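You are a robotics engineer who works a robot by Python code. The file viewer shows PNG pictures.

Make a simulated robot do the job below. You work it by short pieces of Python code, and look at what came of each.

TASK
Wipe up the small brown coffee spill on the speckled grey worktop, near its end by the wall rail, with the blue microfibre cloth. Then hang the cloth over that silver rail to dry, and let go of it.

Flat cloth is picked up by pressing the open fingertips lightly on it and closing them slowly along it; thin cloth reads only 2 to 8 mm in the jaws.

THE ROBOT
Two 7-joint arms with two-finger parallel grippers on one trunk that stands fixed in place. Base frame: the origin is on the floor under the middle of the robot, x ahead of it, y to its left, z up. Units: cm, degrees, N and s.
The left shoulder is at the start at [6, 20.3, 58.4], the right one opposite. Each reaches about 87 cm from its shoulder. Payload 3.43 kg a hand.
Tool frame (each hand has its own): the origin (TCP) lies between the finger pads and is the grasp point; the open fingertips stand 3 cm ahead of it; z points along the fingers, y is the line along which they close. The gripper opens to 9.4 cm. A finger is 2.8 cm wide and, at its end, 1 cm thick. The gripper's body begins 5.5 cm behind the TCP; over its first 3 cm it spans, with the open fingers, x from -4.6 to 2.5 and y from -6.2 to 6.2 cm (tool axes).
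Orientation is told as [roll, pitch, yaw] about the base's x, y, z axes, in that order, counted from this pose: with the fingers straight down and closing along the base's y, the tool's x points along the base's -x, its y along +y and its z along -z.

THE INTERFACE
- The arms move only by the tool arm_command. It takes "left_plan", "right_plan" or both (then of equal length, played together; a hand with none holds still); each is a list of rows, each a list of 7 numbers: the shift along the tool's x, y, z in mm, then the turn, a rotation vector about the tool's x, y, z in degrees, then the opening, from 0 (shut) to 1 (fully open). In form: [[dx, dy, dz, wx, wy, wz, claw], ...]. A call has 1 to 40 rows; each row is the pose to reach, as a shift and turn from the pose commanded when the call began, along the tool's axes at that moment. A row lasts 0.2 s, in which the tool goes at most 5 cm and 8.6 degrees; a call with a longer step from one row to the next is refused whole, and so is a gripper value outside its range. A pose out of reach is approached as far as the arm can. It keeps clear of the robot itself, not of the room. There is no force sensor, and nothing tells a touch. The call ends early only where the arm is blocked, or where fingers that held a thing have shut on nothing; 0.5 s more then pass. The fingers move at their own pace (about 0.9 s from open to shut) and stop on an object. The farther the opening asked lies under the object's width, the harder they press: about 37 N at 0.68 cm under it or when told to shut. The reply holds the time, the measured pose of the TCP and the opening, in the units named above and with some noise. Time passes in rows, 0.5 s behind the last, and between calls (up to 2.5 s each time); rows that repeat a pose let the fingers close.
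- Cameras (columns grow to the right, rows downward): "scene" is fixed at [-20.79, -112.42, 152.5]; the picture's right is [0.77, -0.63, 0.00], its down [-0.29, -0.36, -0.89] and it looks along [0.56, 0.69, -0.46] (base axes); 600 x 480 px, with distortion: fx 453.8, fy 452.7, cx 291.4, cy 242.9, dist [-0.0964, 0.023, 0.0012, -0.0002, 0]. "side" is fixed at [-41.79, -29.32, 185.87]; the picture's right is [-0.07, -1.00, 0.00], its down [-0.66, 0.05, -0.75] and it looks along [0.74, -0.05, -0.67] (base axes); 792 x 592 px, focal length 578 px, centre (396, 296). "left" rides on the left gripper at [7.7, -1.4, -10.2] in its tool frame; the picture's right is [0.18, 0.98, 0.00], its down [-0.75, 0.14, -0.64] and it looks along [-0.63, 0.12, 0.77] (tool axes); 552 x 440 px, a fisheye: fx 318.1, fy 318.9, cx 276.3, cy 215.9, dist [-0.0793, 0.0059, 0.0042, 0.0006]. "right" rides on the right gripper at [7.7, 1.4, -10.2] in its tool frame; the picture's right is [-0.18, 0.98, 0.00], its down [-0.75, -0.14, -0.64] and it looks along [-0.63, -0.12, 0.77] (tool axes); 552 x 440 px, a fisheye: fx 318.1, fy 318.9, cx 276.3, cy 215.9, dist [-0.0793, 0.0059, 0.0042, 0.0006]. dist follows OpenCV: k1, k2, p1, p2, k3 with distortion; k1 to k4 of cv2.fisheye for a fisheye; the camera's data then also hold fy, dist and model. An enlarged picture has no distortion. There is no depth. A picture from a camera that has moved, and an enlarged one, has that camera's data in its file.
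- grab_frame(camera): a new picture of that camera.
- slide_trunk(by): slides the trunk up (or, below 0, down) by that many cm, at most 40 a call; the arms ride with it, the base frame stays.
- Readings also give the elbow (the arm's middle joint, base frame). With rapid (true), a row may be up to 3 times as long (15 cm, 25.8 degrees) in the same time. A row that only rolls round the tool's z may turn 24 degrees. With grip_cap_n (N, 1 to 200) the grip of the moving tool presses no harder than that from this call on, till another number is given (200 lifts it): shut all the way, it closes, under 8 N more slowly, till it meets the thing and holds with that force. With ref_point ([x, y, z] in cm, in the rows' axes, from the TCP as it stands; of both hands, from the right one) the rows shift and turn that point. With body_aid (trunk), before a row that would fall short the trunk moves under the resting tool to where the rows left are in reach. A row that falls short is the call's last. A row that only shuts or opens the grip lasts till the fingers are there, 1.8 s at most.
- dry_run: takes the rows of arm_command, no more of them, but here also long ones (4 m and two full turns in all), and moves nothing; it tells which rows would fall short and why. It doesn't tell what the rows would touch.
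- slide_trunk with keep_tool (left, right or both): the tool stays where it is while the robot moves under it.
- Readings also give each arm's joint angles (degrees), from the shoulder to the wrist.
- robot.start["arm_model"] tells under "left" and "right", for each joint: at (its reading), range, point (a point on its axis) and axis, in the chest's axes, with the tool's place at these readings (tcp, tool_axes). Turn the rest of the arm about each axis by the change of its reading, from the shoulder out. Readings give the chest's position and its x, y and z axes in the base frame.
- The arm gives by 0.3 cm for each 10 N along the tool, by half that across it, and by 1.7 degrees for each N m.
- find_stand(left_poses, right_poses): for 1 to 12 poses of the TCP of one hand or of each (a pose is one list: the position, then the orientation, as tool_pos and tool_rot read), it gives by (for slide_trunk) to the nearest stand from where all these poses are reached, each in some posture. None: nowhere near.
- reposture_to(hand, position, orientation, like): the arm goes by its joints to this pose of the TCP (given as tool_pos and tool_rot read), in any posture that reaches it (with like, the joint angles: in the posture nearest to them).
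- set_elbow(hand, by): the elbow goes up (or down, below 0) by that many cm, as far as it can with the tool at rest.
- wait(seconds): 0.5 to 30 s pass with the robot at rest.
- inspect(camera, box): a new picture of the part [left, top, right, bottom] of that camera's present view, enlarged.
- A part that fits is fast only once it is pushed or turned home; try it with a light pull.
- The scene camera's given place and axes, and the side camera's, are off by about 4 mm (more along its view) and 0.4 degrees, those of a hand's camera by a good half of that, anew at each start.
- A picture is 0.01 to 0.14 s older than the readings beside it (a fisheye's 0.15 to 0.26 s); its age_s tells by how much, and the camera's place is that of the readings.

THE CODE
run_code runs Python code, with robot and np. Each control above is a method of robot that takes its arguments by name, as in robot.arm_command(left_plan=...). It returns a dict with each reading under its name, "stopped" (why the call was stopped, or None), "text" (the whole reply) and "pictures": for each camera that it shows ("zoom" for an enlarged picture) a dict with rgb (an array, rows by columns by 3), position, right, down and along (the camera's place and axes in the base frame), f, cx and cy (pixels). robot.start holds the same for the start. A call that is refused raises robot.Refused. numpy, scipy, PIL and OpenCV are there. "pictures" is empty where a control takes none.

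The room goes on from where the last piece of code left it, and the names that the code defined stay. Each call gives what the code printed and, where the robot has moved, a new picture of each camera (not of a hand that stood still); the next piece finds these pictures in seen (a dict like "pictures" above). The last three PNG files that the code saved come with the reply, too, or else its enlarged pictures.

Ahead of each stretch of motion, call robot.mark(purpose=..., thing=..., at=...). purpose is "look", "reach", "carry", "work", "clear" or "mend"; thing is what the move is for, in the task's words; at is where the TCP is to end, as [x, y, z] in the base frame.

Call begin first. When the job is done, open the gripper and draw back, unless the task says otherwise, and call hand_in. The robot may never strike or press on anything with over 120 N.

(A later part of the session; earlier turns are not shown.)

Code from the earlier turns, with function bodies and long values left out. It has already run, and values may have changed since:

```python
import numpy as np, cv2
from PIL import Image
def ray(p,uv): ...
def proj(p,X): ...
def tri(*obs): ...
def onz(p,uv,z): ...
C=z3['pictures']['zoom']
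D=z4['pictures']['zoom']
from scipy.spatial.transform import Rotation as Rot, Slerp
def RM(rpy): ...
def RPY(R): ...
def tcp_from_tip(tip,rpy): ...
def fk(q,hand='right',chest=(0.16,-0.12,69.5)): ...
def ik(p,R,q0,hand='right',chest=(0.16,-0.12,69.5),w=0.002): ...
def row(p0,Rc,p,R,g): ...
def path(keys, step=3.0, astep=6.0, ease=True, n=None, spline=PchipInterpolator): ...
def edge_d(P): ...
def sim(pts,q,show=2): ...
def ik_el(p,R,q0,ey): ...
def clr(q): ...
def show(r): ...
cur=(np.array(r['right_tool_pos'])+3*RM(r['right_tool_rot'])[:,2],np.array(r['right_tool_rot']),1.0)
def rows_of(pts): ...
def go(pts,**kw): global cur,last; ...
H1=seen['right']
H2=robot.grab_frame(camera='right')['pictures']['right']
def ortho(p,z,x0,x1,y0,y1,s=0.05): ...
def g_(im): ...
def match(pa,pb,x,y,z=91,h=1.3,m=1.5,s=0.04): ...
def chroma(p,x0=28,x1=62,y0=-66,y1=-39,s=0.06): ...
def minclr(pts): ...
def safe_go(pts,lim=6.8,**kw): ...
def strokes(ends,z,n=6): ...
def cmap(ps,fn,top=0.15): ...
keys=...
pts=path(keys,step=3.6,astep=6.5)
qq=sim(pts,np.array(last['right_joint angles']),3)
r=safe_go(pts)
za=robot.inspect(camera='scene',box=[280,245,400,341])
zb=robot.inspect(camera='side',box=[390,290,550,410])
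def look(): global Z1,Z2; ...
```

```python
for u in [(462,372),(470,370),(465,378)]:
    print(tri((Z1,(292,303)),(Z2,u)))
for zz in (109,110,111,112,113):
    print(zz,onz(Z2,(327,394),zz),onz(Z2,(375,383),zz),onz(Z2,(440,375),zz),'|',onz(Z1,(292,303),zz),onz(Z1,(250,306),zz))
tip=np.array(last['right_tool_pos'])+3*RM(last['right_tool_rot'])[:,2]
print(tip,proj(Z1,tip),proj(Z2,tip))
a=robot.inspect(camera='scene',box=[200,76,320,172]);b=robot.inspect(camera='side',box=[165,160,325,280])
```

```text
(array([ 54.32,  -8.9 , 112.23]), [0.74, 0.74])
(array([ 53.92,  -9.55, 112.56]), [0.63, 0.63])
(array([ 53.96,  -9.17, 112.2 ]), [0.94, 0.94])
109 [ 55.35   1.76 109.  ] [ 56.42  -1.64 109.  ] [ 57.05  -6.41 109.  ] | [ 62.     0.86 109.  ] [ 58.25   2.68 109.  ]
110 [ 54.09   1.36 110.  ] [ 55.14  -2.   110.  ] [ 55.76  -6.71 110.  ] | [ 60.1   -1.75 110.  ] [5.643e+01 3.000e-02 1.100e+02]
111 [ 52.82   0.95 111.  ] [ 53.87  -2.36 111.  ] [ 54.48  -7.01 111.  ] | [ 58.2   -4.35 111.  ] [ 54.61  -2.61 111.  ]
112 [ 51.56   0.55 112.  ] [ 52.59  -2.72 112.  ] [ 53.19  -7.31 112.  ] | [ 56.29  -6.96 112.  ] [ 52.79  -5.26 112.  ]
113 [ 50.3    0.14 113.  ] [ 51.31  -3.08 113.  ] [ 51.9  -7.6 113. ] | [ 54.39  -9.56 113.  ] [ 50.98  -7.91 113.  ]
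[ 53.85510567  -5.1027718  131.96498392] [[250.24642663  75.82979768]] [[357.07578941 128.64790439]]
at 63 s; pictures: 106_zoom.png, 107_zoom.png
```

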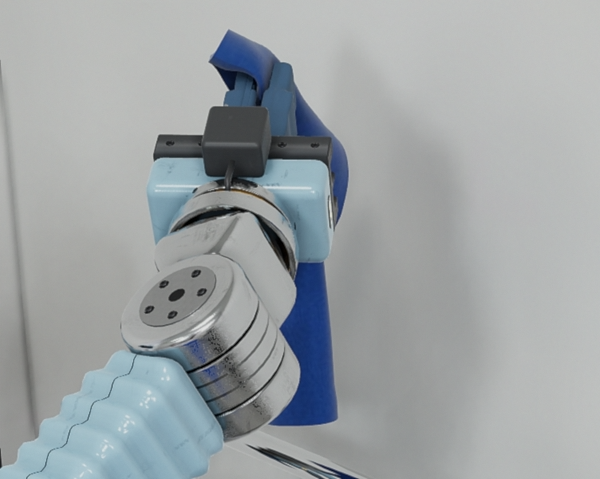

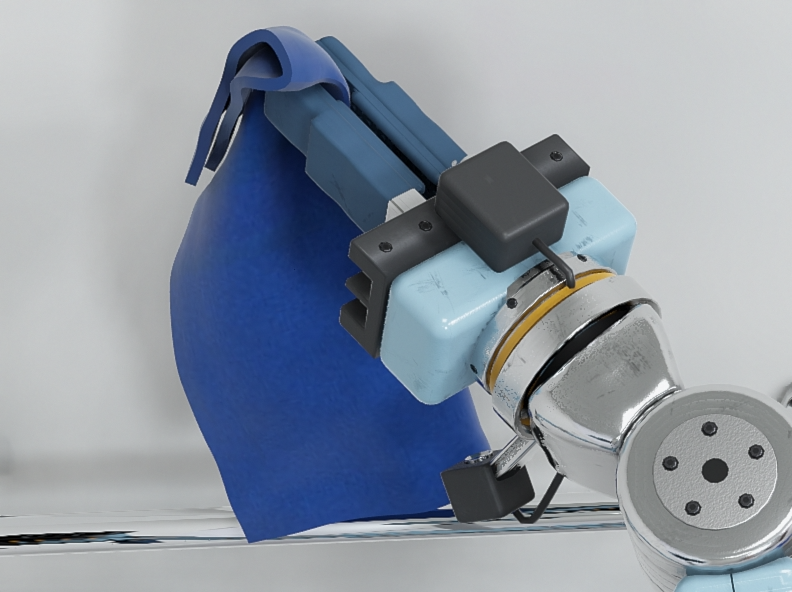

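```python
def hand_pts(t,rr,g=0):
    R=RM(rr);p=tcp_from_tip(t,rr);h=max(.42,g*4.7)+1
    L=[[x,y,z] for x in(-1.4,1.4) for y in(-h,h) for z in (3,0,-3)]
    L+=[[x,y,z] for x in(-4.6,-1,2.5) for y in(-6.2,0,6.2) for z in(-5.5,-8.5,-11)]
    L+=[[7.7+a,1.4+b,-10.6+c] for a in(-2,2.5) for b in(-2,2) for c in(-2.5,2)]
    return np.array(L)@R.T+p
def hc(pts):
    W=np.vstack([hand_pts(*p) for p in pts])
    return 'max x',W[:,0].max().round(1),'rail dist',(np.hypot(W[:,0]-57.9,W[:,2]-107.5).min()-.9).round(1)
pts=path([cur,([59,-4.5,131.9],[0,-119,46],0),([61.6,-4,130.8],[0,-121,46],0),([61.7,-4,125],[0,-113,47],0)],step=1.5)
sim(pts,np.array(last['right_joint angles']),3);print(hc(pts))
robot.mark(purpose='carry',thing='blue microfibre cloth',at=list(map(float,tcp_from_tip(*pts[-1][:2]))))
r=safe_go(pts);look()
```

```text
0 [ 54.5  -5.  132. ] [   0. -115.   46.] [-59.  16. -47.  52.  80.  34. -71.] 0.0 el [ 14.4 -23.2 103. ] d 20.2 17.2 26.1
3 [ 58.4  -4.6 131.9] [   0. -119.   46.] [-48.  23. -43.  45.  94.  36. -78.] 0.0 el [ 18.5 -21.2 101.8] d 21.2 18.6 26.5
6 [ 61.6  -4.  130.2] [   0. -121.   46.] [-43.  27. -40.  44. 103.  37. -86.] 0.0 el [ 21.  -20.4 100.7] d 21.4 19.1 26.1
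9 [ 61.7  -4.  125.8] [   0. -114.   47.] [-46.  23. -41.  55.  99.  39. -88.] 0.0 el [ 18.7 -21.8 101.7] d 20.6 18.2 25.2
10 [ 61.7  -4.  125. ] [   0. -113.   47.] [-47.  22. -41.  56.  97.  39. -87.] 0.0 el [ 18.4 -22.  101.8] d 20.5 18.0 25.0
('max x', np.float64(63.2), 'rail dist', np.float64(2.7))
min clearance [20.2 17.2 25. ] [-47.  22. -41.  56.  97.  39. -87.]
cmd [ 61.7  -4.  125. ] [   0. -113.   47.]
t 65.6 stopped None tcp [ 59.63  -6.13 123.98] tip [ 61.51  -4.12 125.17] rot [-179.7, -66.7, -133.4] w 0.82
 q [-47.4, 22.2, -43.0, 55.2, 97.0, 39.5, -86.0] elbow [18.34, -21.48, 101.6] chest [0.16, -0.11, 69.33] clr [20.7, 18.1, 25.2]
at 66 s; pictures: scene, right, side, z1.png, z2.png
```

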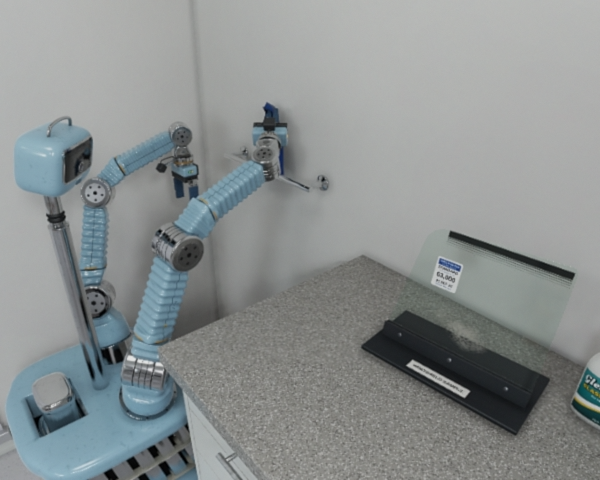

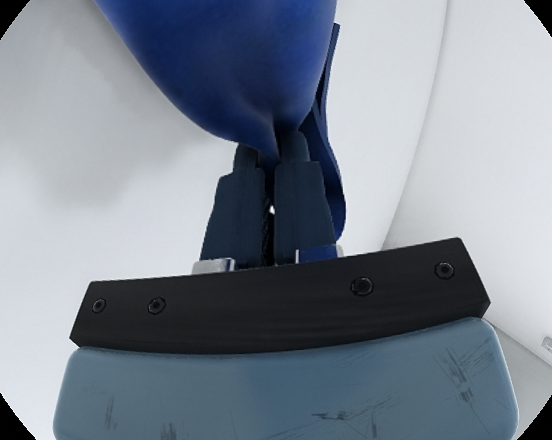

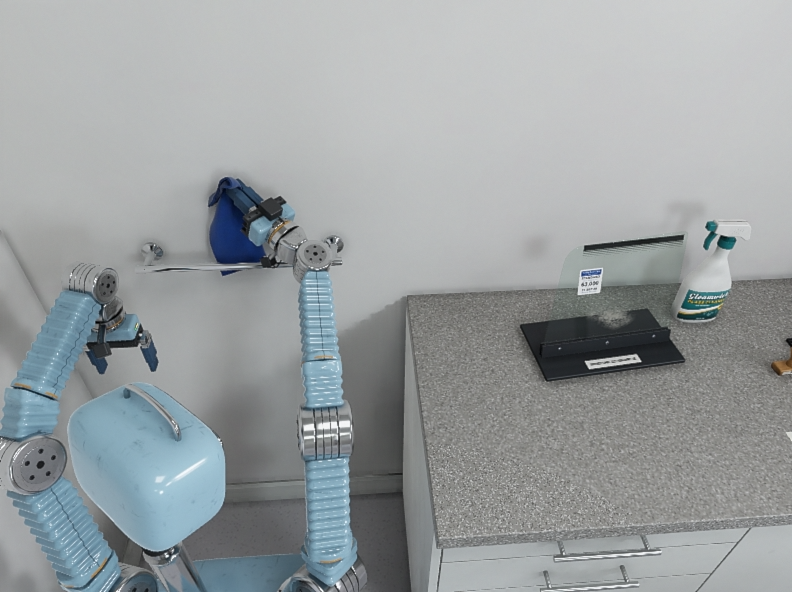

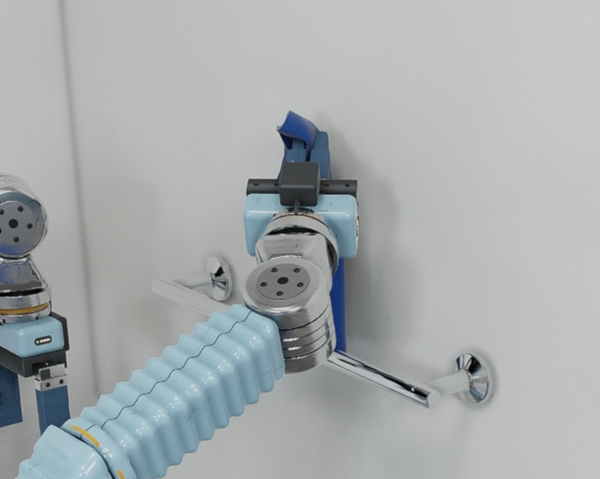

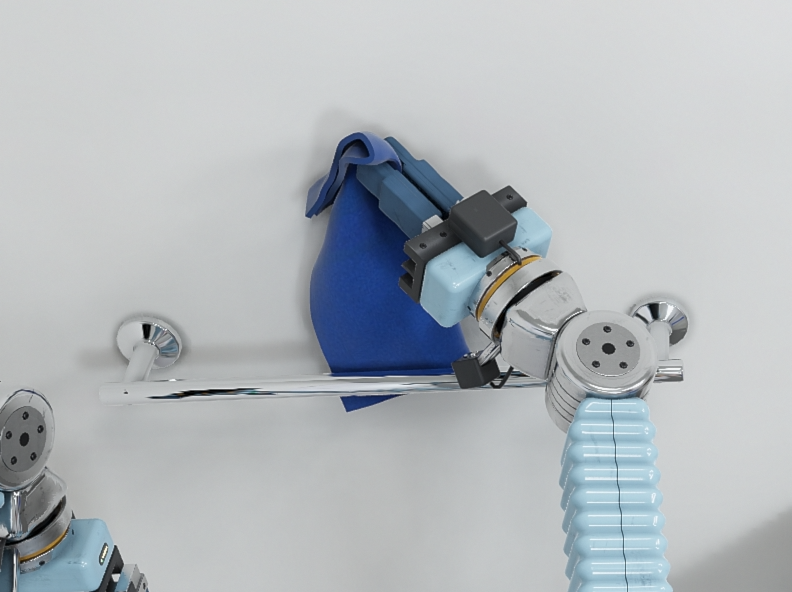

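```python
def conv(pts):  # second item: (roll about tool z, pitch, yaw)
    return [(t,RPY(RM([0,a[1],a[2]])@Rot.from_euler('z',a[0],degrees=True).as_matrix()),g) for t,a,g in pts]
keys=[cur,([60.8,-4,119.5],[0,-97,50],0),([58.8,-4,115.4],[-5,-88,54],0),([55,-4,114.2],[-20,-84,60],0),([52,-4,111],[-40,-80,66],0),([51.3,-4,108],[-55,-77,69],0)]
pts=conv(path(keys,n=18))
sim(pts,np.array(last['right_joint angles']),3);print(hc(pts))
print([round(float(np.degrees(Rot.from_matrix(RM(a[1])@RM(b[1]).T).magnitude())),1) for a,b in zip([cur]+pts[:-1],pts)])
assert hc(pts)[3]>1.8 and hc(pts)[1]<63.5
robot.mark(purpose='carry',thing='blue microfibre cloth',at=list(map(float,tcp_from_tip(*pts[-1][:2]))))
r=safe_go(pts);curk=keys[-1];look()
```

```text
0 [ 61.7  -4.  124.6] [-180.  -68. -133.] [-48.  22. -43.  56.  95.  40. -85.] 0.0 el [ 18.3 -21.8 101.9] d 20.7 18.1 25.2
3 [ 61.2  -4.  121.2] [-180.  -79. -131.] [-50.  21. -48.  56.  82.  46. -73.] 0.0 el [ 17.6 -22.  102.1] d 20.6 18.0 25.0
6 [ 59.3  -4.  116. ] [-81. -86. 134.] [-53.  19. -52.  60.  70.  55. -70.] 0.0 el [ 16.4 -22.8 102.4] d 20.2 17.5 24.5
9 [ 55.1  -4.  114.2] [-73. -69. 134.] [-55.  15. -51.  63.  63.  62. -84.] 0.0 el [ 14.6 -24.6 102.8] d 18.9 16.2 23.5
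12 [ 52.4  -4.  111.8] [-75. -53. 142.] [ -56.   11.  -49.   68.   59.   66. -102.] 0.0 el [ 13.3 -26.2 102.9] d 17.8 15.1 22.4
15 [ 51.4  -4.  109. ] [-74. -39. 148.] [ -55.   10.  -48.   72.   58.   68. -120.] 0.0 el [ 13.  -26.8 102.8] d 17.3 14.7 21.6
17 [ 51.3  -4.  108. ] [-74. -34. 150.] [ -55.   10.  -48.   73.   58.   69. -126.] 0.0 el [ 13.  -26.9 102.8] d 17.2 14.6 21.4
('max x', np.float64(63.1), 'rail dist', np.float64(1.9))
[1.3, 2.7, 3.8, 3.9, 4.0, 4.4, 5.1, 4.9, 7.0, 7.2, 6.1, 5.9, 5.7, 5.5, 5.2, 5.0, 3.4, 1.6]
min clearance [17.2 14.6 21.4] [ -55.   10.  -48.   73.   58.   69. -126.]
cmd [ 51.3  -4.  108. ] [-74.3 -34.  150. ]
t 70.4 stopped None tcp [ 50.07  -6.79 109.03] tip [ 51.11  -4.06 108.35] rot [-74.2, -33.9, 150.1] w 0.76
 q [-54.1, 9.4, -46.4, 71.9, 56.4, 69.0, -124.3] elbow [12.92, -27.27, 102.55] chest [0.14, -0.13, 69.34] clr [17.0, 14.4, 21.4]
at 71 s; pictures: scene, right, side, z1.png, z2.png
```

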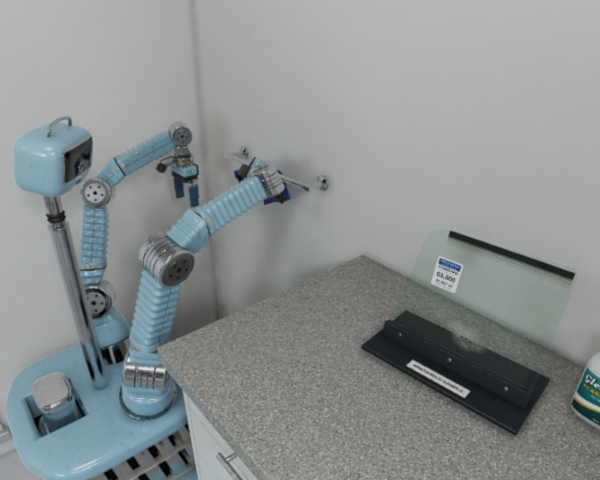

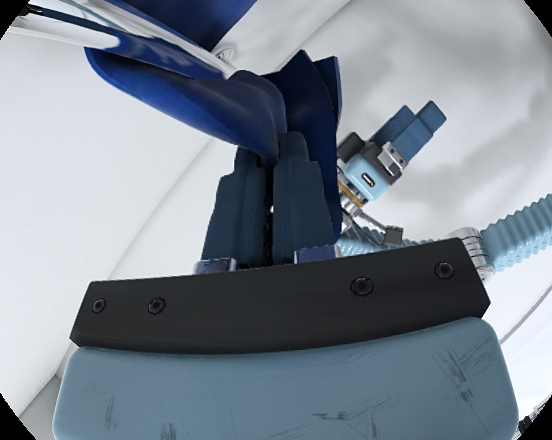

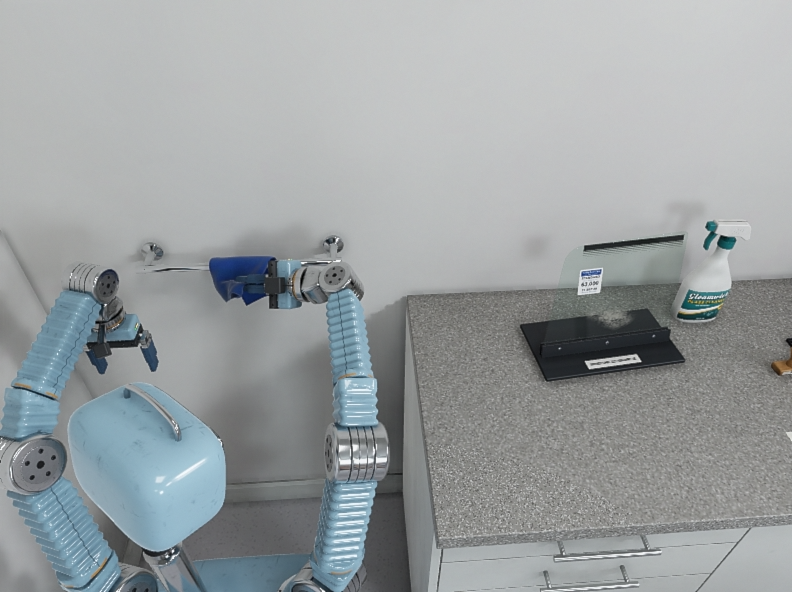

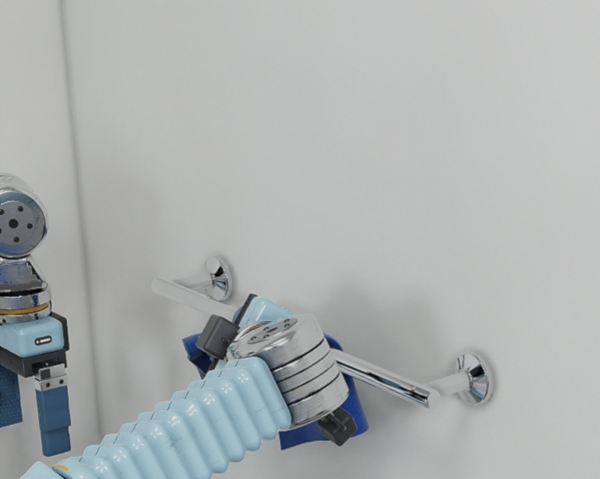

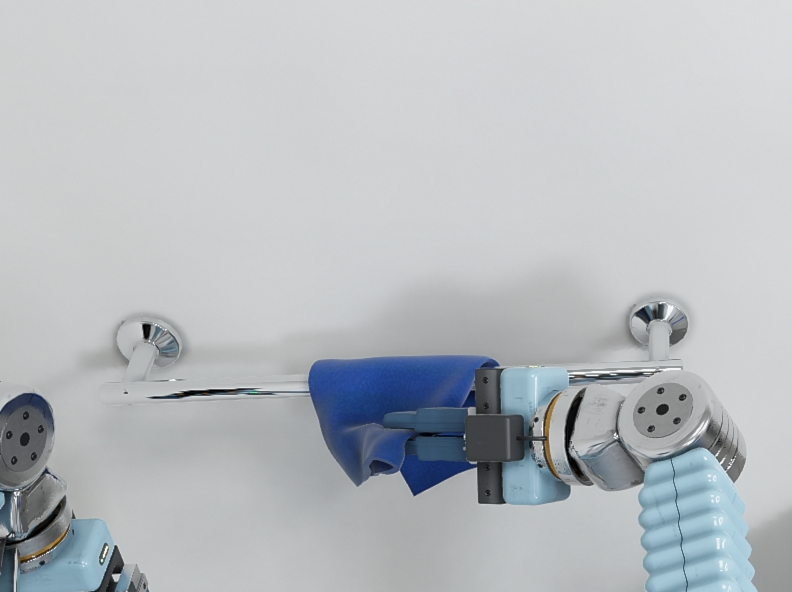

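```python
def onx(p,uv,x):
    o,d=ray(p,uv);return (o+d*(x-o[0])/d[0]).round(2)
print('back corner',tri((Z1,(281,450)),(Z2,(414,496))))
print('spine bottom',[onx(Z1,(368,430),x) for x in (59,60,61)])
print('on rail',onx(Z2,(310,372),58),onx(Z2,(497,362),58))
a=robot.inspect(camera='scene',box=[215,140,315,220]);b=robot.inspect(camera='side',box=[185,225,317,324]);c=robot.inspect(camera='right',box=[60,0,380,256])
```

```text
back corner (array([58.23, -2.01, 95.48]), [0.19, 0.19])
spine bottom [array([ 59.  , -14.63, 101.22]), array([ 60.  , -13.4 , 100.58]), array([ 61.  , -12.17,  99.94])]
on rail [ 58.     3.43 109.1 ] [ 58.   -10.65 109.27]
at 71 s; pictures: 118_zoom.png, 119_zoom.png, 120_zoom.png
```

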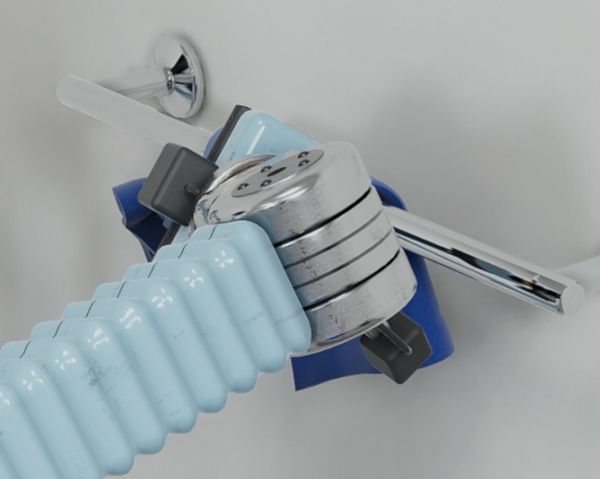

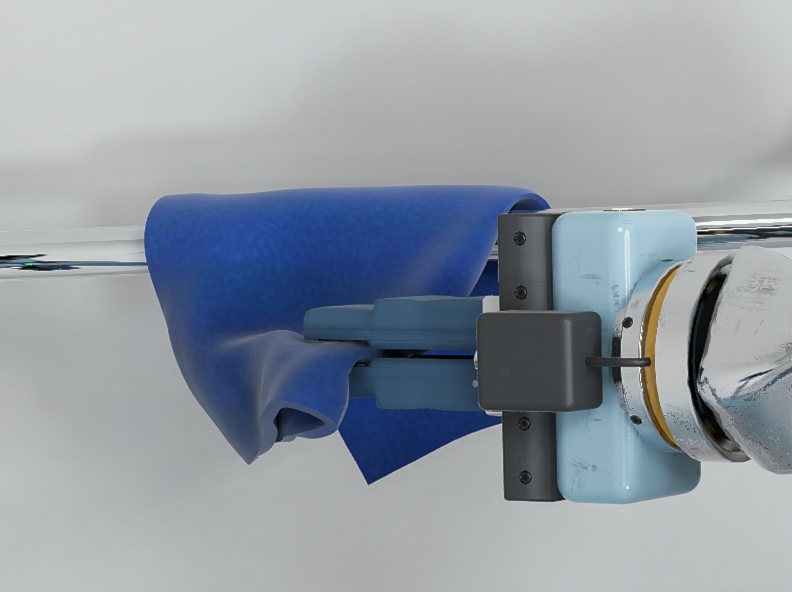

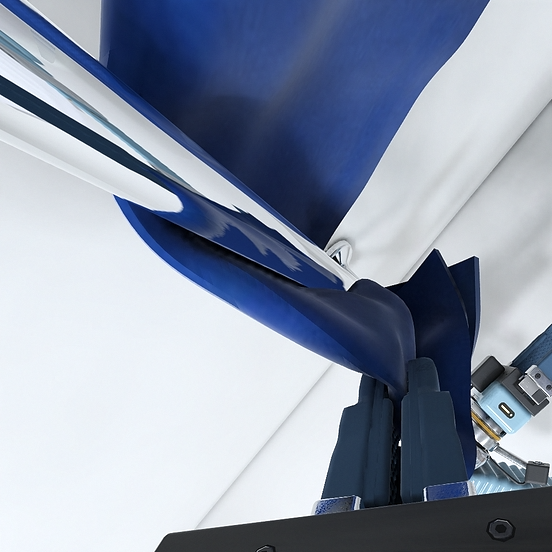

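```python
def hand_pts(t,rr,g=0):
    R=RM(rr);p=tcp_from_tip(t,rr);h=max(.42,g*4.7)+1.3
    L=[[x,y,z] for x in(-1.4,1.4) for y in(-h,h) for z in (3,0,-3)]
    L+=[[x,y,z] for x in(-2.5,0,2.5) for y in np.linspace(-6.2,6.2,9) for z in(-5.5,-8.5,-11)]
    L+=[[7.7+a,1.4+b,-10.6+c] for a in(-2,0,2.5) for b in(-2,0,2) for c in(-2.5,2)]
    return np.array(L)@R.T+p
keys=[curk,([52.4,-4,106.8],[-58,-73,64],0),([53.3,-4,104.2],[-62,-66,56],0)]
pts=conv(path(keys,n=7))
pts+=[(pts[-1][0],pts[-1][1],0.35)]
sim(pts,np.array(last['right_joint angles']),3);print(hc(pts))
assert hc(pts)[3]>1.0
robot.mark(purpose='carry',thing='blue microfibre cloth',at=list(map(float,tcp_from_tip(*pts[-1][:2]))))
r=safe_go(pts[:-1])
robot.mark(purpose='clear',thing='blue microfibre cloth',at=list(map(float,tcp_from_tip(*pts[-1][:2]))))
r=go(pts[-1:]);curk=(keys[-1][0],keys[-1][1],0.35);look()
```

```text
0 [ 51.5  -4.  107.8] [-74. -33. 149.] [ -54.   10.  -47.   73.   56.   68. -125.] 0.0 el [ 13.  -27.  102.8] d 17.1 14.5 21.4
3 [ 52.8  -4.  106. ] [-68. -29. 140.] [ -59.    9.  -48.   74.   46.   62. -121.] 0.0 el [ 12.4 -26.9 102.9] d 17.2 14.6 21.9
6 [ 53.3  -4.  104.2] [-63. -25. 134.] [ -63.    8.  -49.   76.   36.   57. -116.] 0.0 el [ 11.7 -27.  103. ] d 17.3 14.6 22.2
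7 [ 53.3  -4.  104.2] [-63. -25. 134.] [ -63.    8.  -49.   76.   36.   57. -116.] 0.0 el [ 11.7 -27.  103. ] d 17.3 14.6 22.2
('max x', np.float64(55.9), 'rail dist', np.float64(1.6))
min clearance [17.1 14.5 21.4] [ -63.    8.  -49.   76.   36.   57. -116.]
cmd [ 53.3  -4.  104.2] [-63.2 -25.4 133.8]
t 72.6 stopped None tcp [ 51.76  -6.25 105.6 ] tip [ 53.3   -3.97 104.4 ] rot [-63.7, -25.4, 134.0] w 0.75
 q [-62.6, 7.8, -47.9, 75.3, 35.2, 57.5, -115.4] elbow [11.88, -27.08, 102.81] chest [0.14, -0.13, 69.34] clr [17.1, 14.4, 22.2]
cmd [ 53.3  -4.  104.2] [-63.2 -25.4 133.8]
t 73.6 stopped None tcp [ 51.72  -6.24 105.57] tip [ 53.25  -3.96 104.36] rot [-63.5, -25.4, 134.1] w 3.25
 q [-62.7, 7.8, -47.9, 75.4, 35.1, 57.5, -115.4] elbow [11.33, -26.83, 102.99] chest [0.14, -0.13, 69.34] clr [17.1, 14.4, 22.2]
at 74 s; pictures: scene, right, side, z1.png, z2.png
```

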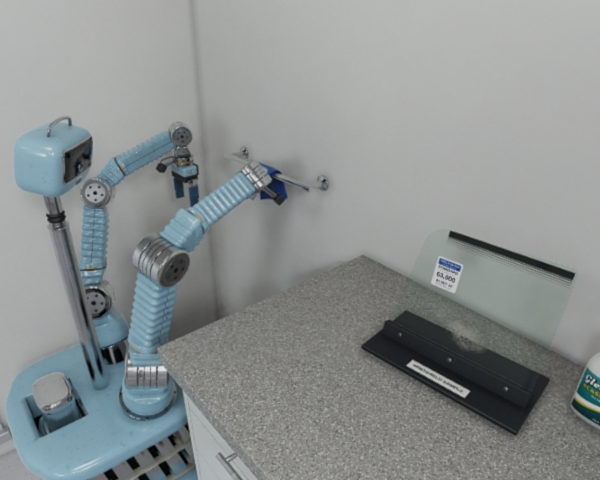

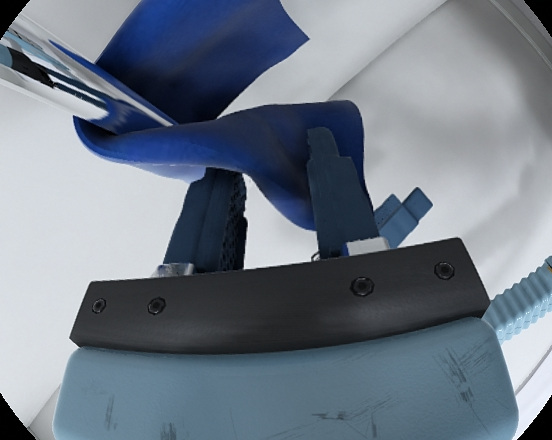

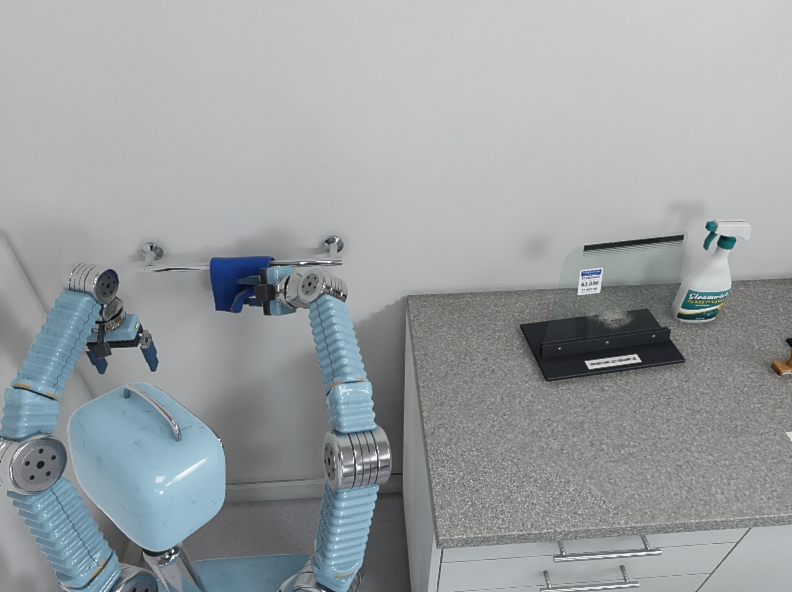

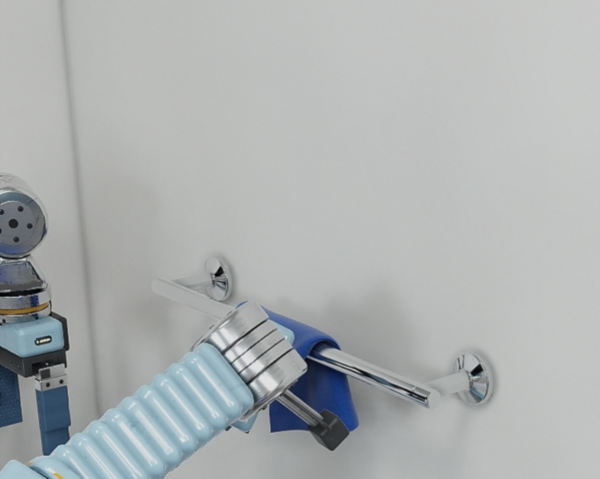

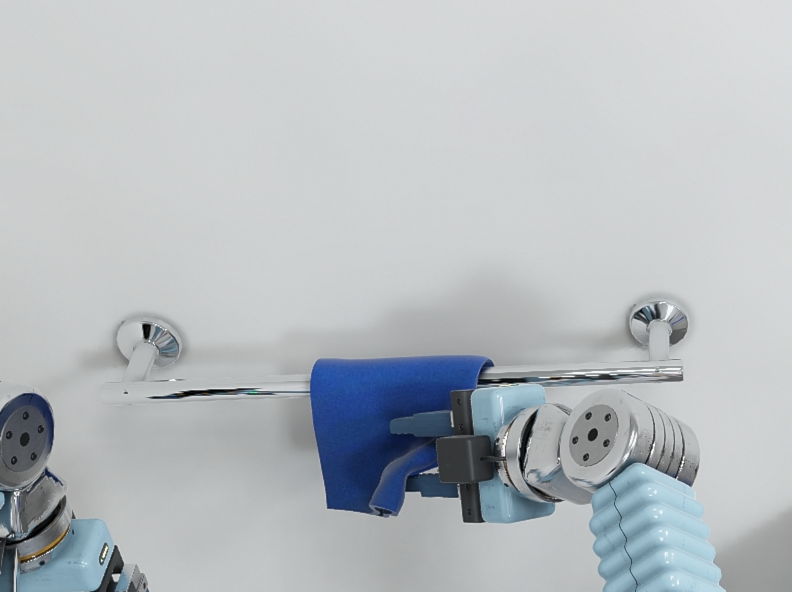

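```python
k1=([50.7,-9.3,105.0],[-60,-64,55],0.62)
p1=path([curk,k1],n=7,ease=False)
p2=path([k1,([47,-16,105],[-48,-58,46],0.85),([43,-21,103],[-32,-48,32],1.0)],n=8)
pts=conv(p1+p2);print(hc(pts))
assert hc(pts)[3]>1.0
robot.mark(purpose='clear',thing='blue microfibre cloth',at=list(map(float,tcp_from_tip(*pts[-1][:2]))))
r=safe_go(pts);look()
```

```text
('max x', np.float64(55.7), 'rail dist', np.float64(1.7))
min clearance [ 9.   6.4 16.9] [-52. -15. -22.  82. -17.  74. -44.]
Traceback (most recent call last):
  File "code33", line 8, in <module>
    r=safe_go(pts);look()
  File "code20", line 9, in safe_go
    assert m[1]>=lim and m[0]>=8.5
           ^^^^^^^^^^^^^^^^^^^^^^^
AssertionError
at 74 s; pictures: none, as the robot has not moved
```

```python
p2=path([k1,([47,-13,105.5],[-55,-60,53],0.85),([43,-14.5,105.5],[-48,-55,50],1.0)],n=6)
pts=conv(p1+p2);print(hc(pts))
robot.mark(purpose='clear',thing='blue microfibre cloth',at=list(map(float,tcp_from_tip(*pts[-1][:2]))))
r=safe_go(pts);look()
```

```text
('max x', np.float64(55.7), 'rail dist', np.float64(1.7))
min clearance [ 9.7  7.1 17.5] [-62. -12. -32.  78.  -1.  71. -76.]
cmd [ 43.  -14.5 105.5] [-46.7 -33.2 112.7]
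t 78.0 stopped None tcp [ 41.28 -16.34 107.42] tip [ 42.87 -14.46 105.7 ] rot [-47.0, -32.9, 113.0] w 9.14
 q [-67.1, -12.6, -34.0, 77.2, -3.6, 72.0, -73.9] elbow [6.37, -36.59, 99.87] chest [0.12, -0.15, 69.35] clr [9.3, 6.7, 17.4]
at 78 s; pictures: scene, right, side, z1.png, z2.png
```

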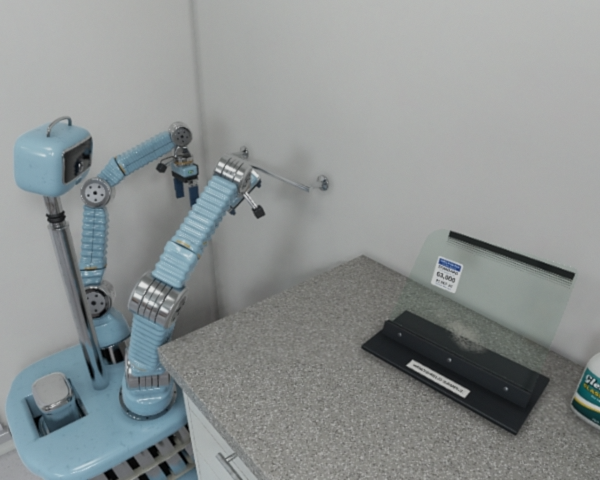

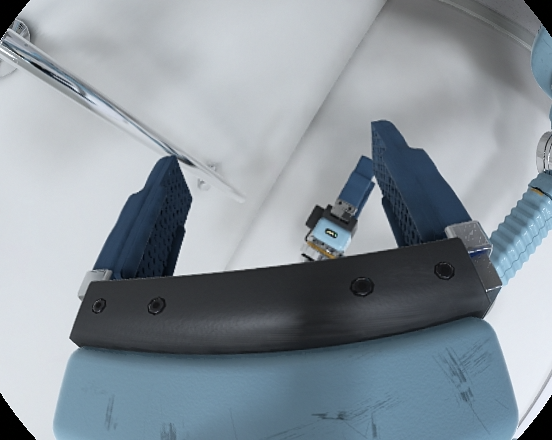

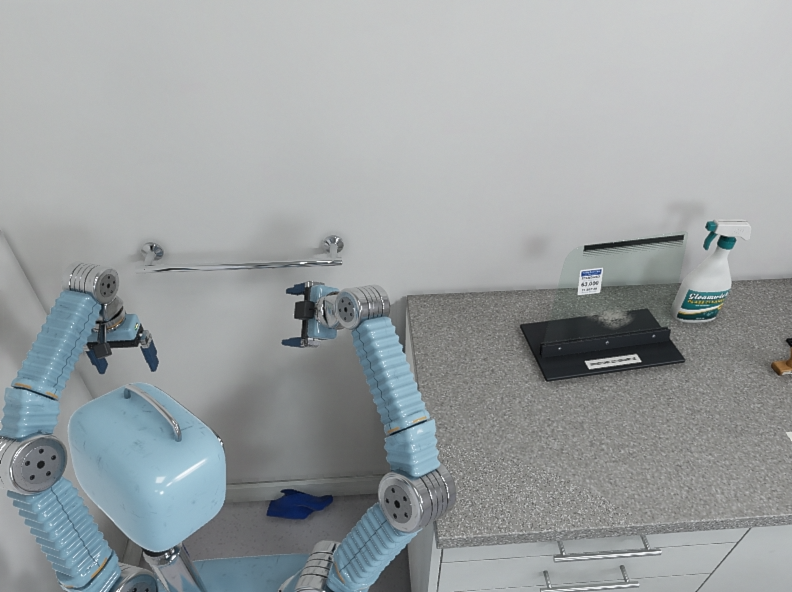

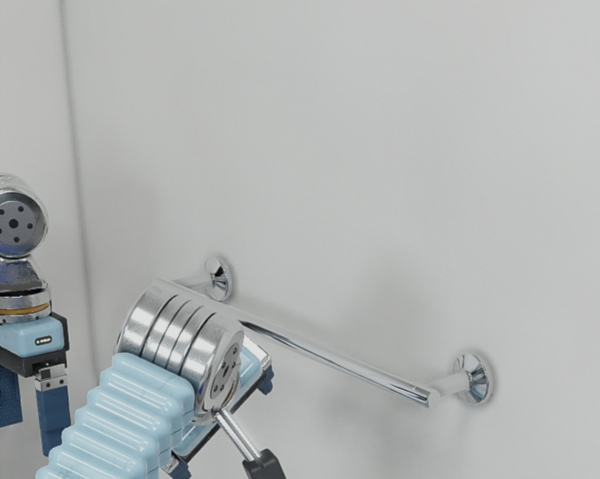

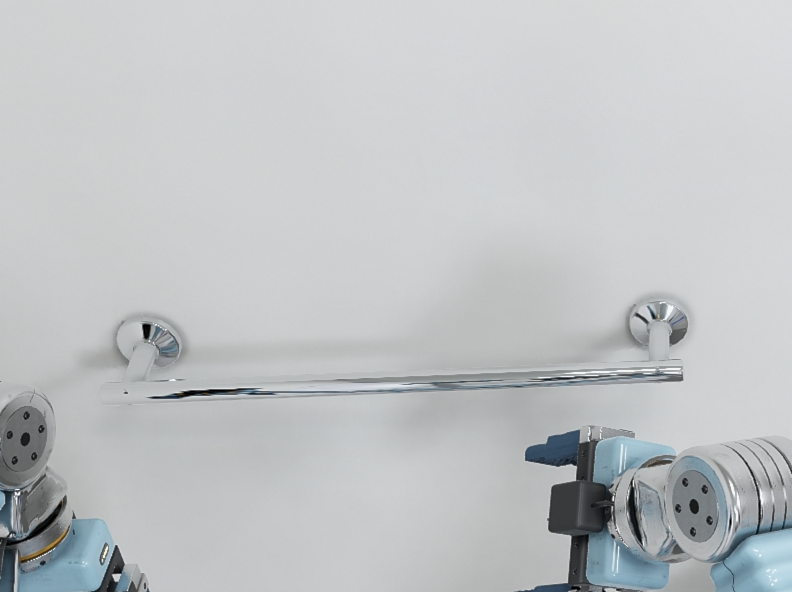

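```python
E1=robot.inspect(camera='side',box=[232,455,364,554])['pictures']['zoom']
E0=robot.inspect(camera='side',box=[130,382,410,592])['pictures']['zoom']
L0=robot.grab_frame(camera='left')['pictures']['left']
Image.fromarray(E1['rgb']).save('e1.png');Image.fromarray(E0['rgb']).save('e0.png');Image.fromarray(L0['rgb']).save('l0.png')
for u in [(266,516),(283,489),(333,498),(302,519),(297,505),(350,495),(250,501),(350,478),(250,556)]:
    print(u,onz(seen['side'],u,0.5))
print('after release: back corner',[onx(Z1,(271,432),x) for x in (58,59,60)],'spine',[onx(Z1,(359,430),x) for x in (59,60,61)])
print('front corner',[onx(Z2,(328,508),x) for x in (54,55,56)])
import os;print(sorted(os.listdir('.'))[-25:])
```

```text
(266, 516) [57.59  7.5   0.5 ]
(283, 489) [67.23  2.51  0.5 ]
(333, 498) [ 62.55 -15.     0.5 ]
(302, 519) [55.64 -4.67  0.5 ]
(297, 505) [60.84 -2.72  0.5 ]
(350, 495) [ 63.25 -20.89   0.5 ]
(250, 501) [63.49 13.52  0.5 ]
(350, 478) [ 69.83 -20.97   0.5 ]
(250, 556) [44.34 11.33  0.5 ]
after release: back corner [array([58.  , -0.5 , 96.83]), array([59.  ,  0.92, 96.12]), array([60.  ,  2.34, 95.41])] spine [array([ 59. , -13.3, 100.8]), array([ 60.  , -12.06, 100.16]), array([ 61.  , -10.81,  99.51])]
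front corner [array([54.  ,  3.57, 98.73]), array([55.  ,  3.91, 97.82]), array([56.  ,  4.26, 96.91])]
['.link', '.mark', '.new', '.shown', 'a.png', 'b.png', 'c_side.png', 'e0.png', 'e1.png', 'film.png', 'l0.png', 'left.png', 'now.json', 'o.png', 'pics', 'printed.txt', 'z1.png', 'z2.png']
at 78 s; pictures: e1.png, e0.png, l0.png
```

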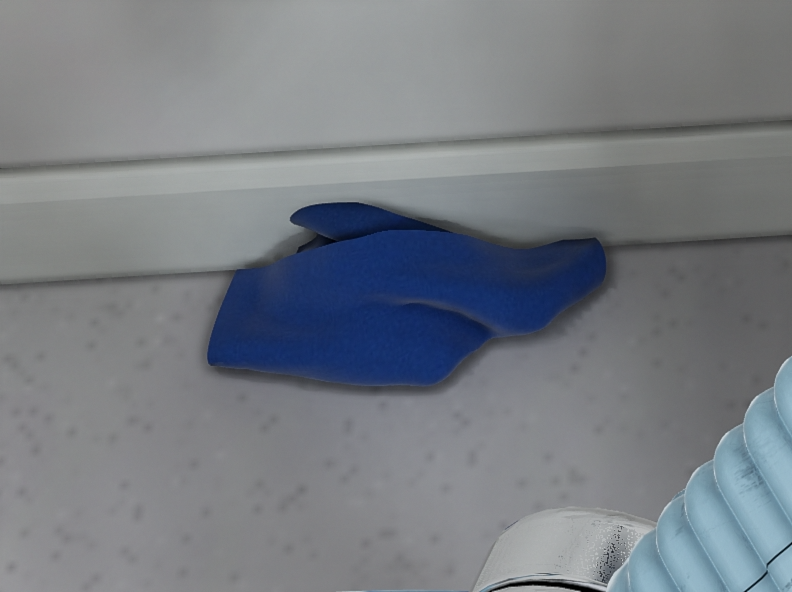

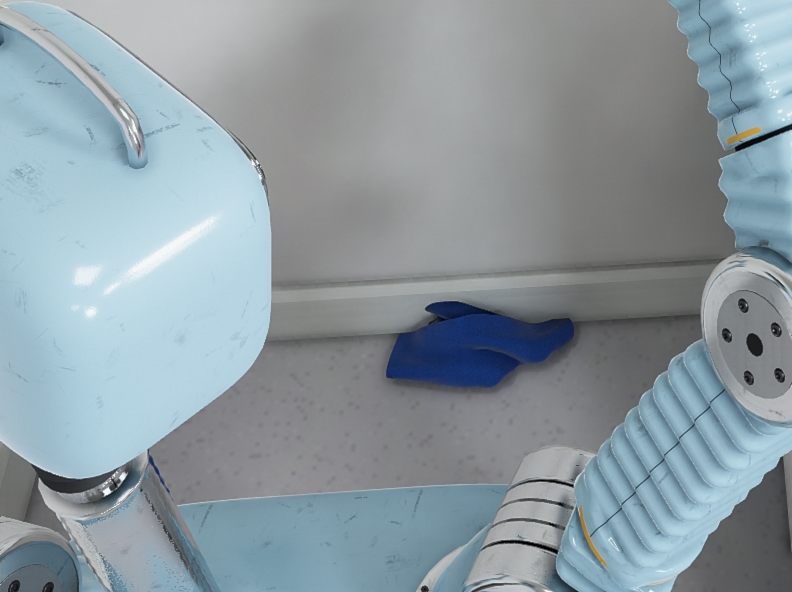

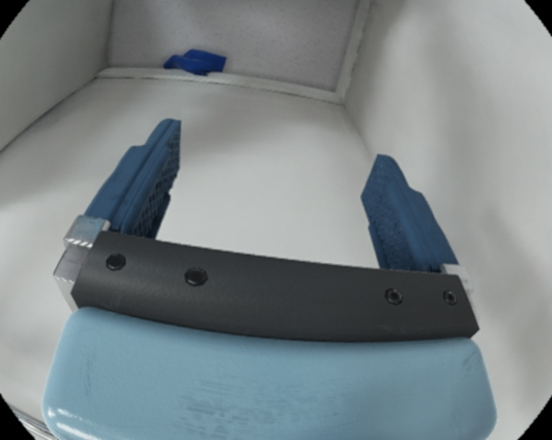

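```python
E2=robot.inspect(camera='left',box=[148,25,242,100])['pictures']['zoom']
E3=robot.inspect(camera='scene',box=[0,280,250,480])['pictures']['zoom']
for t,rr in [([59,-3,0.6],[0,-20,0]),([59,-3,0.6],[0,-35,0]),([60,-11,0.6],[0,-25,0]),([60,5,0.6],[0,-25,0]),([58,-3,0.6],[0,0,90]),([60,-11,0.6],[0,-35,20])]:
    p=list(map(float,tcp_from_tip(t,rr)))+rr
    print(t,rr,'R',robot.find_stand(right_poses=[p])['text'],'L',robot.find_stand(left_poses=[p])['text'])
Image.fromarray(E2['rgb'][::-1,::-1]).save('e2.png');Image.fromarray(E3['rgb']).save('e3.png')
```

```text
[59, -3, 0.6] [0, -20, 0] R by: -20.0 L by: -20.0
[59, -3, 0.6] [0, -35, 0] R by: -20.0 L by: -20.0
[60, -11, 0.6] [0, -25, 0] R by: -20.0 L by: -20.0
[60, 5, 0.6] [0, -25, 0] R by: -20.0 L by: -20.0
[58, -3, 0.6] [0, 0, 90] R by: -20.0 L by: -20.0
[60, -11, 0.6] [0, -35, 20] R by: -20.0 L by: -20.0
at 78 s; pictures: scene, side, e2.png, e3.png
```

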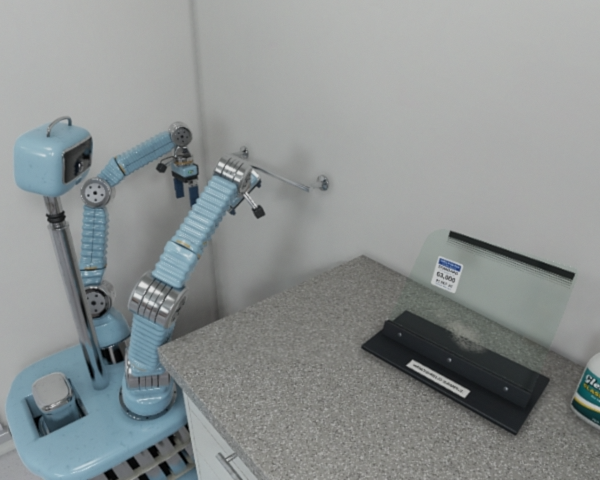

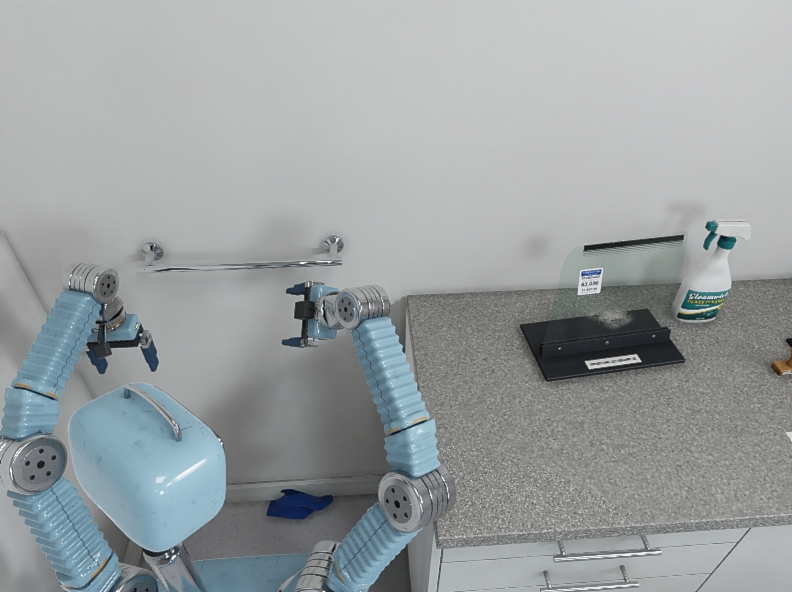

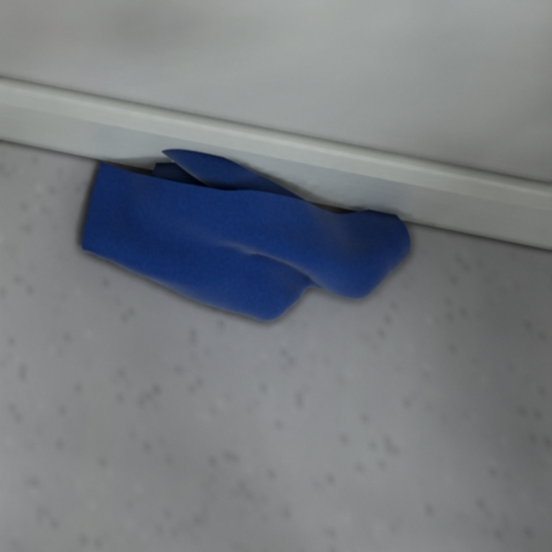

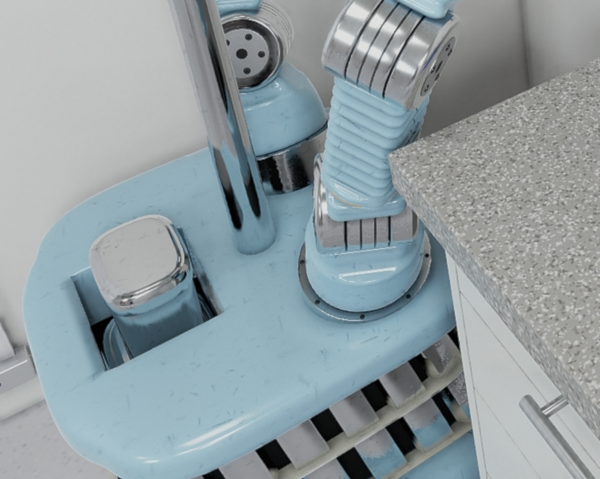

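```python
n2=E2['rgb'].shape[0]-1
fl=lambda u:(n2-u[0],n2-u[1])
for n,a,b in [('B',(237,270),(101,163)),('fold left',(209,364),(84,249)),('A',(597,238),(397,215)),('D',(290,217),(163,151))]:
    print(n,tri((E1,a),(E2,fl(b))))
print('skirt foot',onz(E1,(700,241),0),onz(E1,(100,279),0),onz(E2,fl((480,235)),0),onz(E2,fl((40,149)),0),'top',onx(E1,(400,146),64.5),onx(E1,(400,178),63.3))
CH=[0.14,-0.12,69.4]
_fk=fk
def fk(q,hand='right',chest=None): return _fk(q,hand,CH)
def cab_d(P):
    return np.linalg.norm(np.maximum([3.0-P[0],P[1]+39.5,P[2]-91.1],0))
curk=([43,-14.5,105.5],[-48,-55,50],1.0)
keys=[curk,([49,-12,95],[-30,-38,36],.95),([52,-11.5,78],[-10,-25,16],.85),([53,-11.5,55],[0,-16,2],.75),([56,-11.5,35],[0,-14,0],.7)]
pts=conv(path(keys,step=4,astep=5));print(len(pts),hc(pts))
qq=sim(pts,np.array(last['right_joint angles']),2)
print(robot.dry_run(right_plan=rows_of(pts))['text'])
```

```text
B (array([62.08,  5.65,  2.84]), [0.15, 0.15])
fold left (array([56.28,  6.56,  3.33]), [0.23, 0.23])
A (array([ 62.56, -14.76,   2.83]), [0.11, 0.11])
D (array([62.43,  2.11,  7.48]), [0.1, 0.1])
skirt foot [ 63.44 -20.46   0.  ] [63.56 14.13  0.  ] [ 63.19 -21.42   0.  ] [63.06  9.63  0.  ] top [64.5  -4.21 10.53] [63.3  -4.12  9.19]
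22 ('max x', np.float64(57.4), 'rail dist', np.float64(6.4))
0 [ 43.6 -14.2 104.8] [-44. -34. 110.] [-66. -11. -35.  78.  -3.  71. -72.] 0.0 el [  6.4 -36.1 100.3] d 9.8 7.3 17.6
2 [ 46.3 -13.  101. ] [-33. -34.  94.] [-64.  -5. -36.  79.  -5.  71. -61.] 0.0 el [  7.8 -33.3 101.5] d 12.1 9.6 19.2
4 [ 48.8 -12.1  95.7] [-22. -32.  74.] [-62.  -0. -37.  83.  -9.  68. -46.] 0.0 el [  9.1 -30.9 102.2] d 14.1 11.6 20.3
6 [ 50.4 -11.7  89.3] [-13. -30.  54.] [-62.   3. -38.  90. -13.  63. -28.] 0.0 el [ 10.2 -29.1 102.7] d 15.5 13.0 20.8
8 [ 51.6 -11.5  81.8] [ -7. -26.  34.] [-62.   8. -41.  98. -15.  56. -10.] 0.0 el [ 11.8 -26.6 103. ] d 17.5 14.8 21.5
10 [ 52.2 -11.5  74.3] [ -3. -23.  21.] [-60.  15. -44. 105. -13.  48.   1.] 0.0 el [ 13.8 -23.6 103. ] d 19.9 17.0 22.4
12 [ 52.5 -11.5  66.4] [ -1. -19.  10.] [-56.  23. -45. 110.  -9.  39.   8.] 0.0 el [ 16.9 -19.9 102.3] d 22.6 19.1 23.9
14 [ 52.8 -11.5  58.4] [ -0. -17.   3.] [-50.  32. -42. 113.  -3.  30.  11.] 0.0 el [ 21.2 -16.6 100.3] d 24.7 19.1 25.3
16 [ 53.4 -11.5  50.6] [  0. -15.   1.] [-41.  41. -36. 114.   1.  20.  10.] 0.0 el [ 26.1 -14.7  97. ] d 25.5 19.1 26.3
18 [ 54.5 -11.5  42.9] [ -0. -14.   0.] [-33.  52. -30. 110.   3.  13.   9.] 0.0 el [ 31.1 -13.5  92.2] d 26.0 19.1 27.1
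20 [ 55.7 -11.5  36.3] [  0. -14.   0.] [-27.  61. -27. 105.   4.   8.   9.] 0.0 el [ 34.8 -13.   87.1] d 26.5 19.1 27.5
21 [ 56.  -11.5  35. ] [  0. -14.   0.] [-26.  63. -26. 103.   4.   8.   9.] 0.0 el [ 35.4 -12.9  86. ] d 26.6 19.1 27.6
every row is in reach
at 78 s; pictures: scene, side
```

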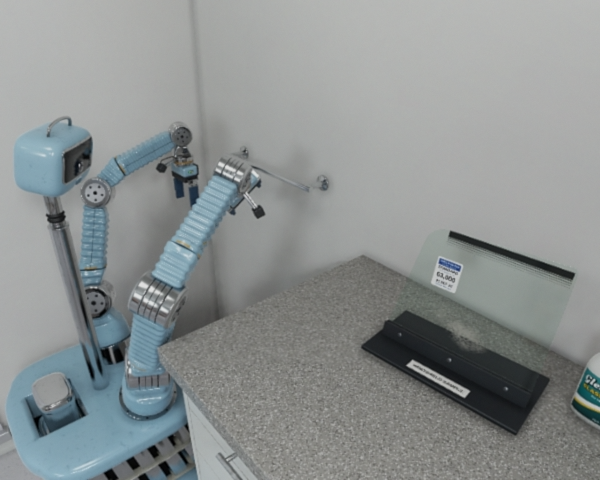

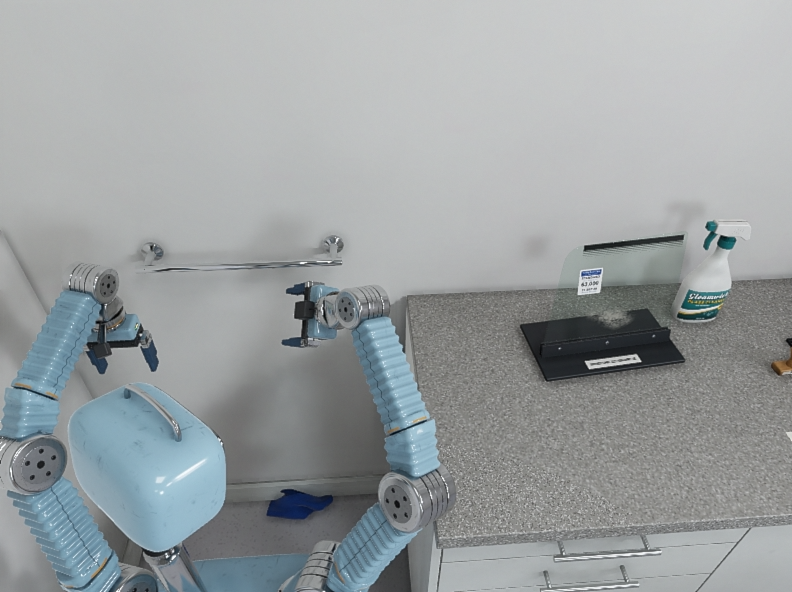

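```python
keys=[curk,([49,-12,95],[-30,-38,36],.95),([52,-10.5,78],[-10,-25,16],.85),([53,-9.5,55],[0,-16,2],.75),([56,-9,37],[0,-13,0],.7)]
pts=conv(path(keys,step=4,astep=5))
robot.mark(purpose='mend',thing='blue microfibre cloth',at=[55.3,-9,16])
r=safe_go(pts,lim=6.6)
def trunk(by):
    global cur,last
    z0=last['chest position'][2]
    r=robot.slide_trunk(by=by);last=r
    CH[2]+=by
    cur=(cur[0]+[0,0,by],cur[1],cur[2]);print('cmd',cur[0]);show(r);return r
assert r['stopped'] is None and r['right_elbow'][1]>-28
r=trunk(-24)
J1=robot.grab_frame(camera='right')['pictures']['right']
zz=robot.inspect(camera='right',box=[150,0,480,262])['pictures']['zoom']
```

```text
min clearance [ 9.8  7.2 17.6] [-30.  62. -27. 102.   4.  12.  11.]
Traceback (most recent call last):
  File "code38", line 5, in <module>
    r=safe_go(pts,lim=6.6)
  File "code20", line 10, in safe_go
    return go(pts,**kw)
  File "code10", line 17, in go
    r=robot.arm_command(right_plan=rows,**kw);last=r
Refused: row 7 steps farther than a row can; nothing moved
at 78 s; pictures: scene, side
```

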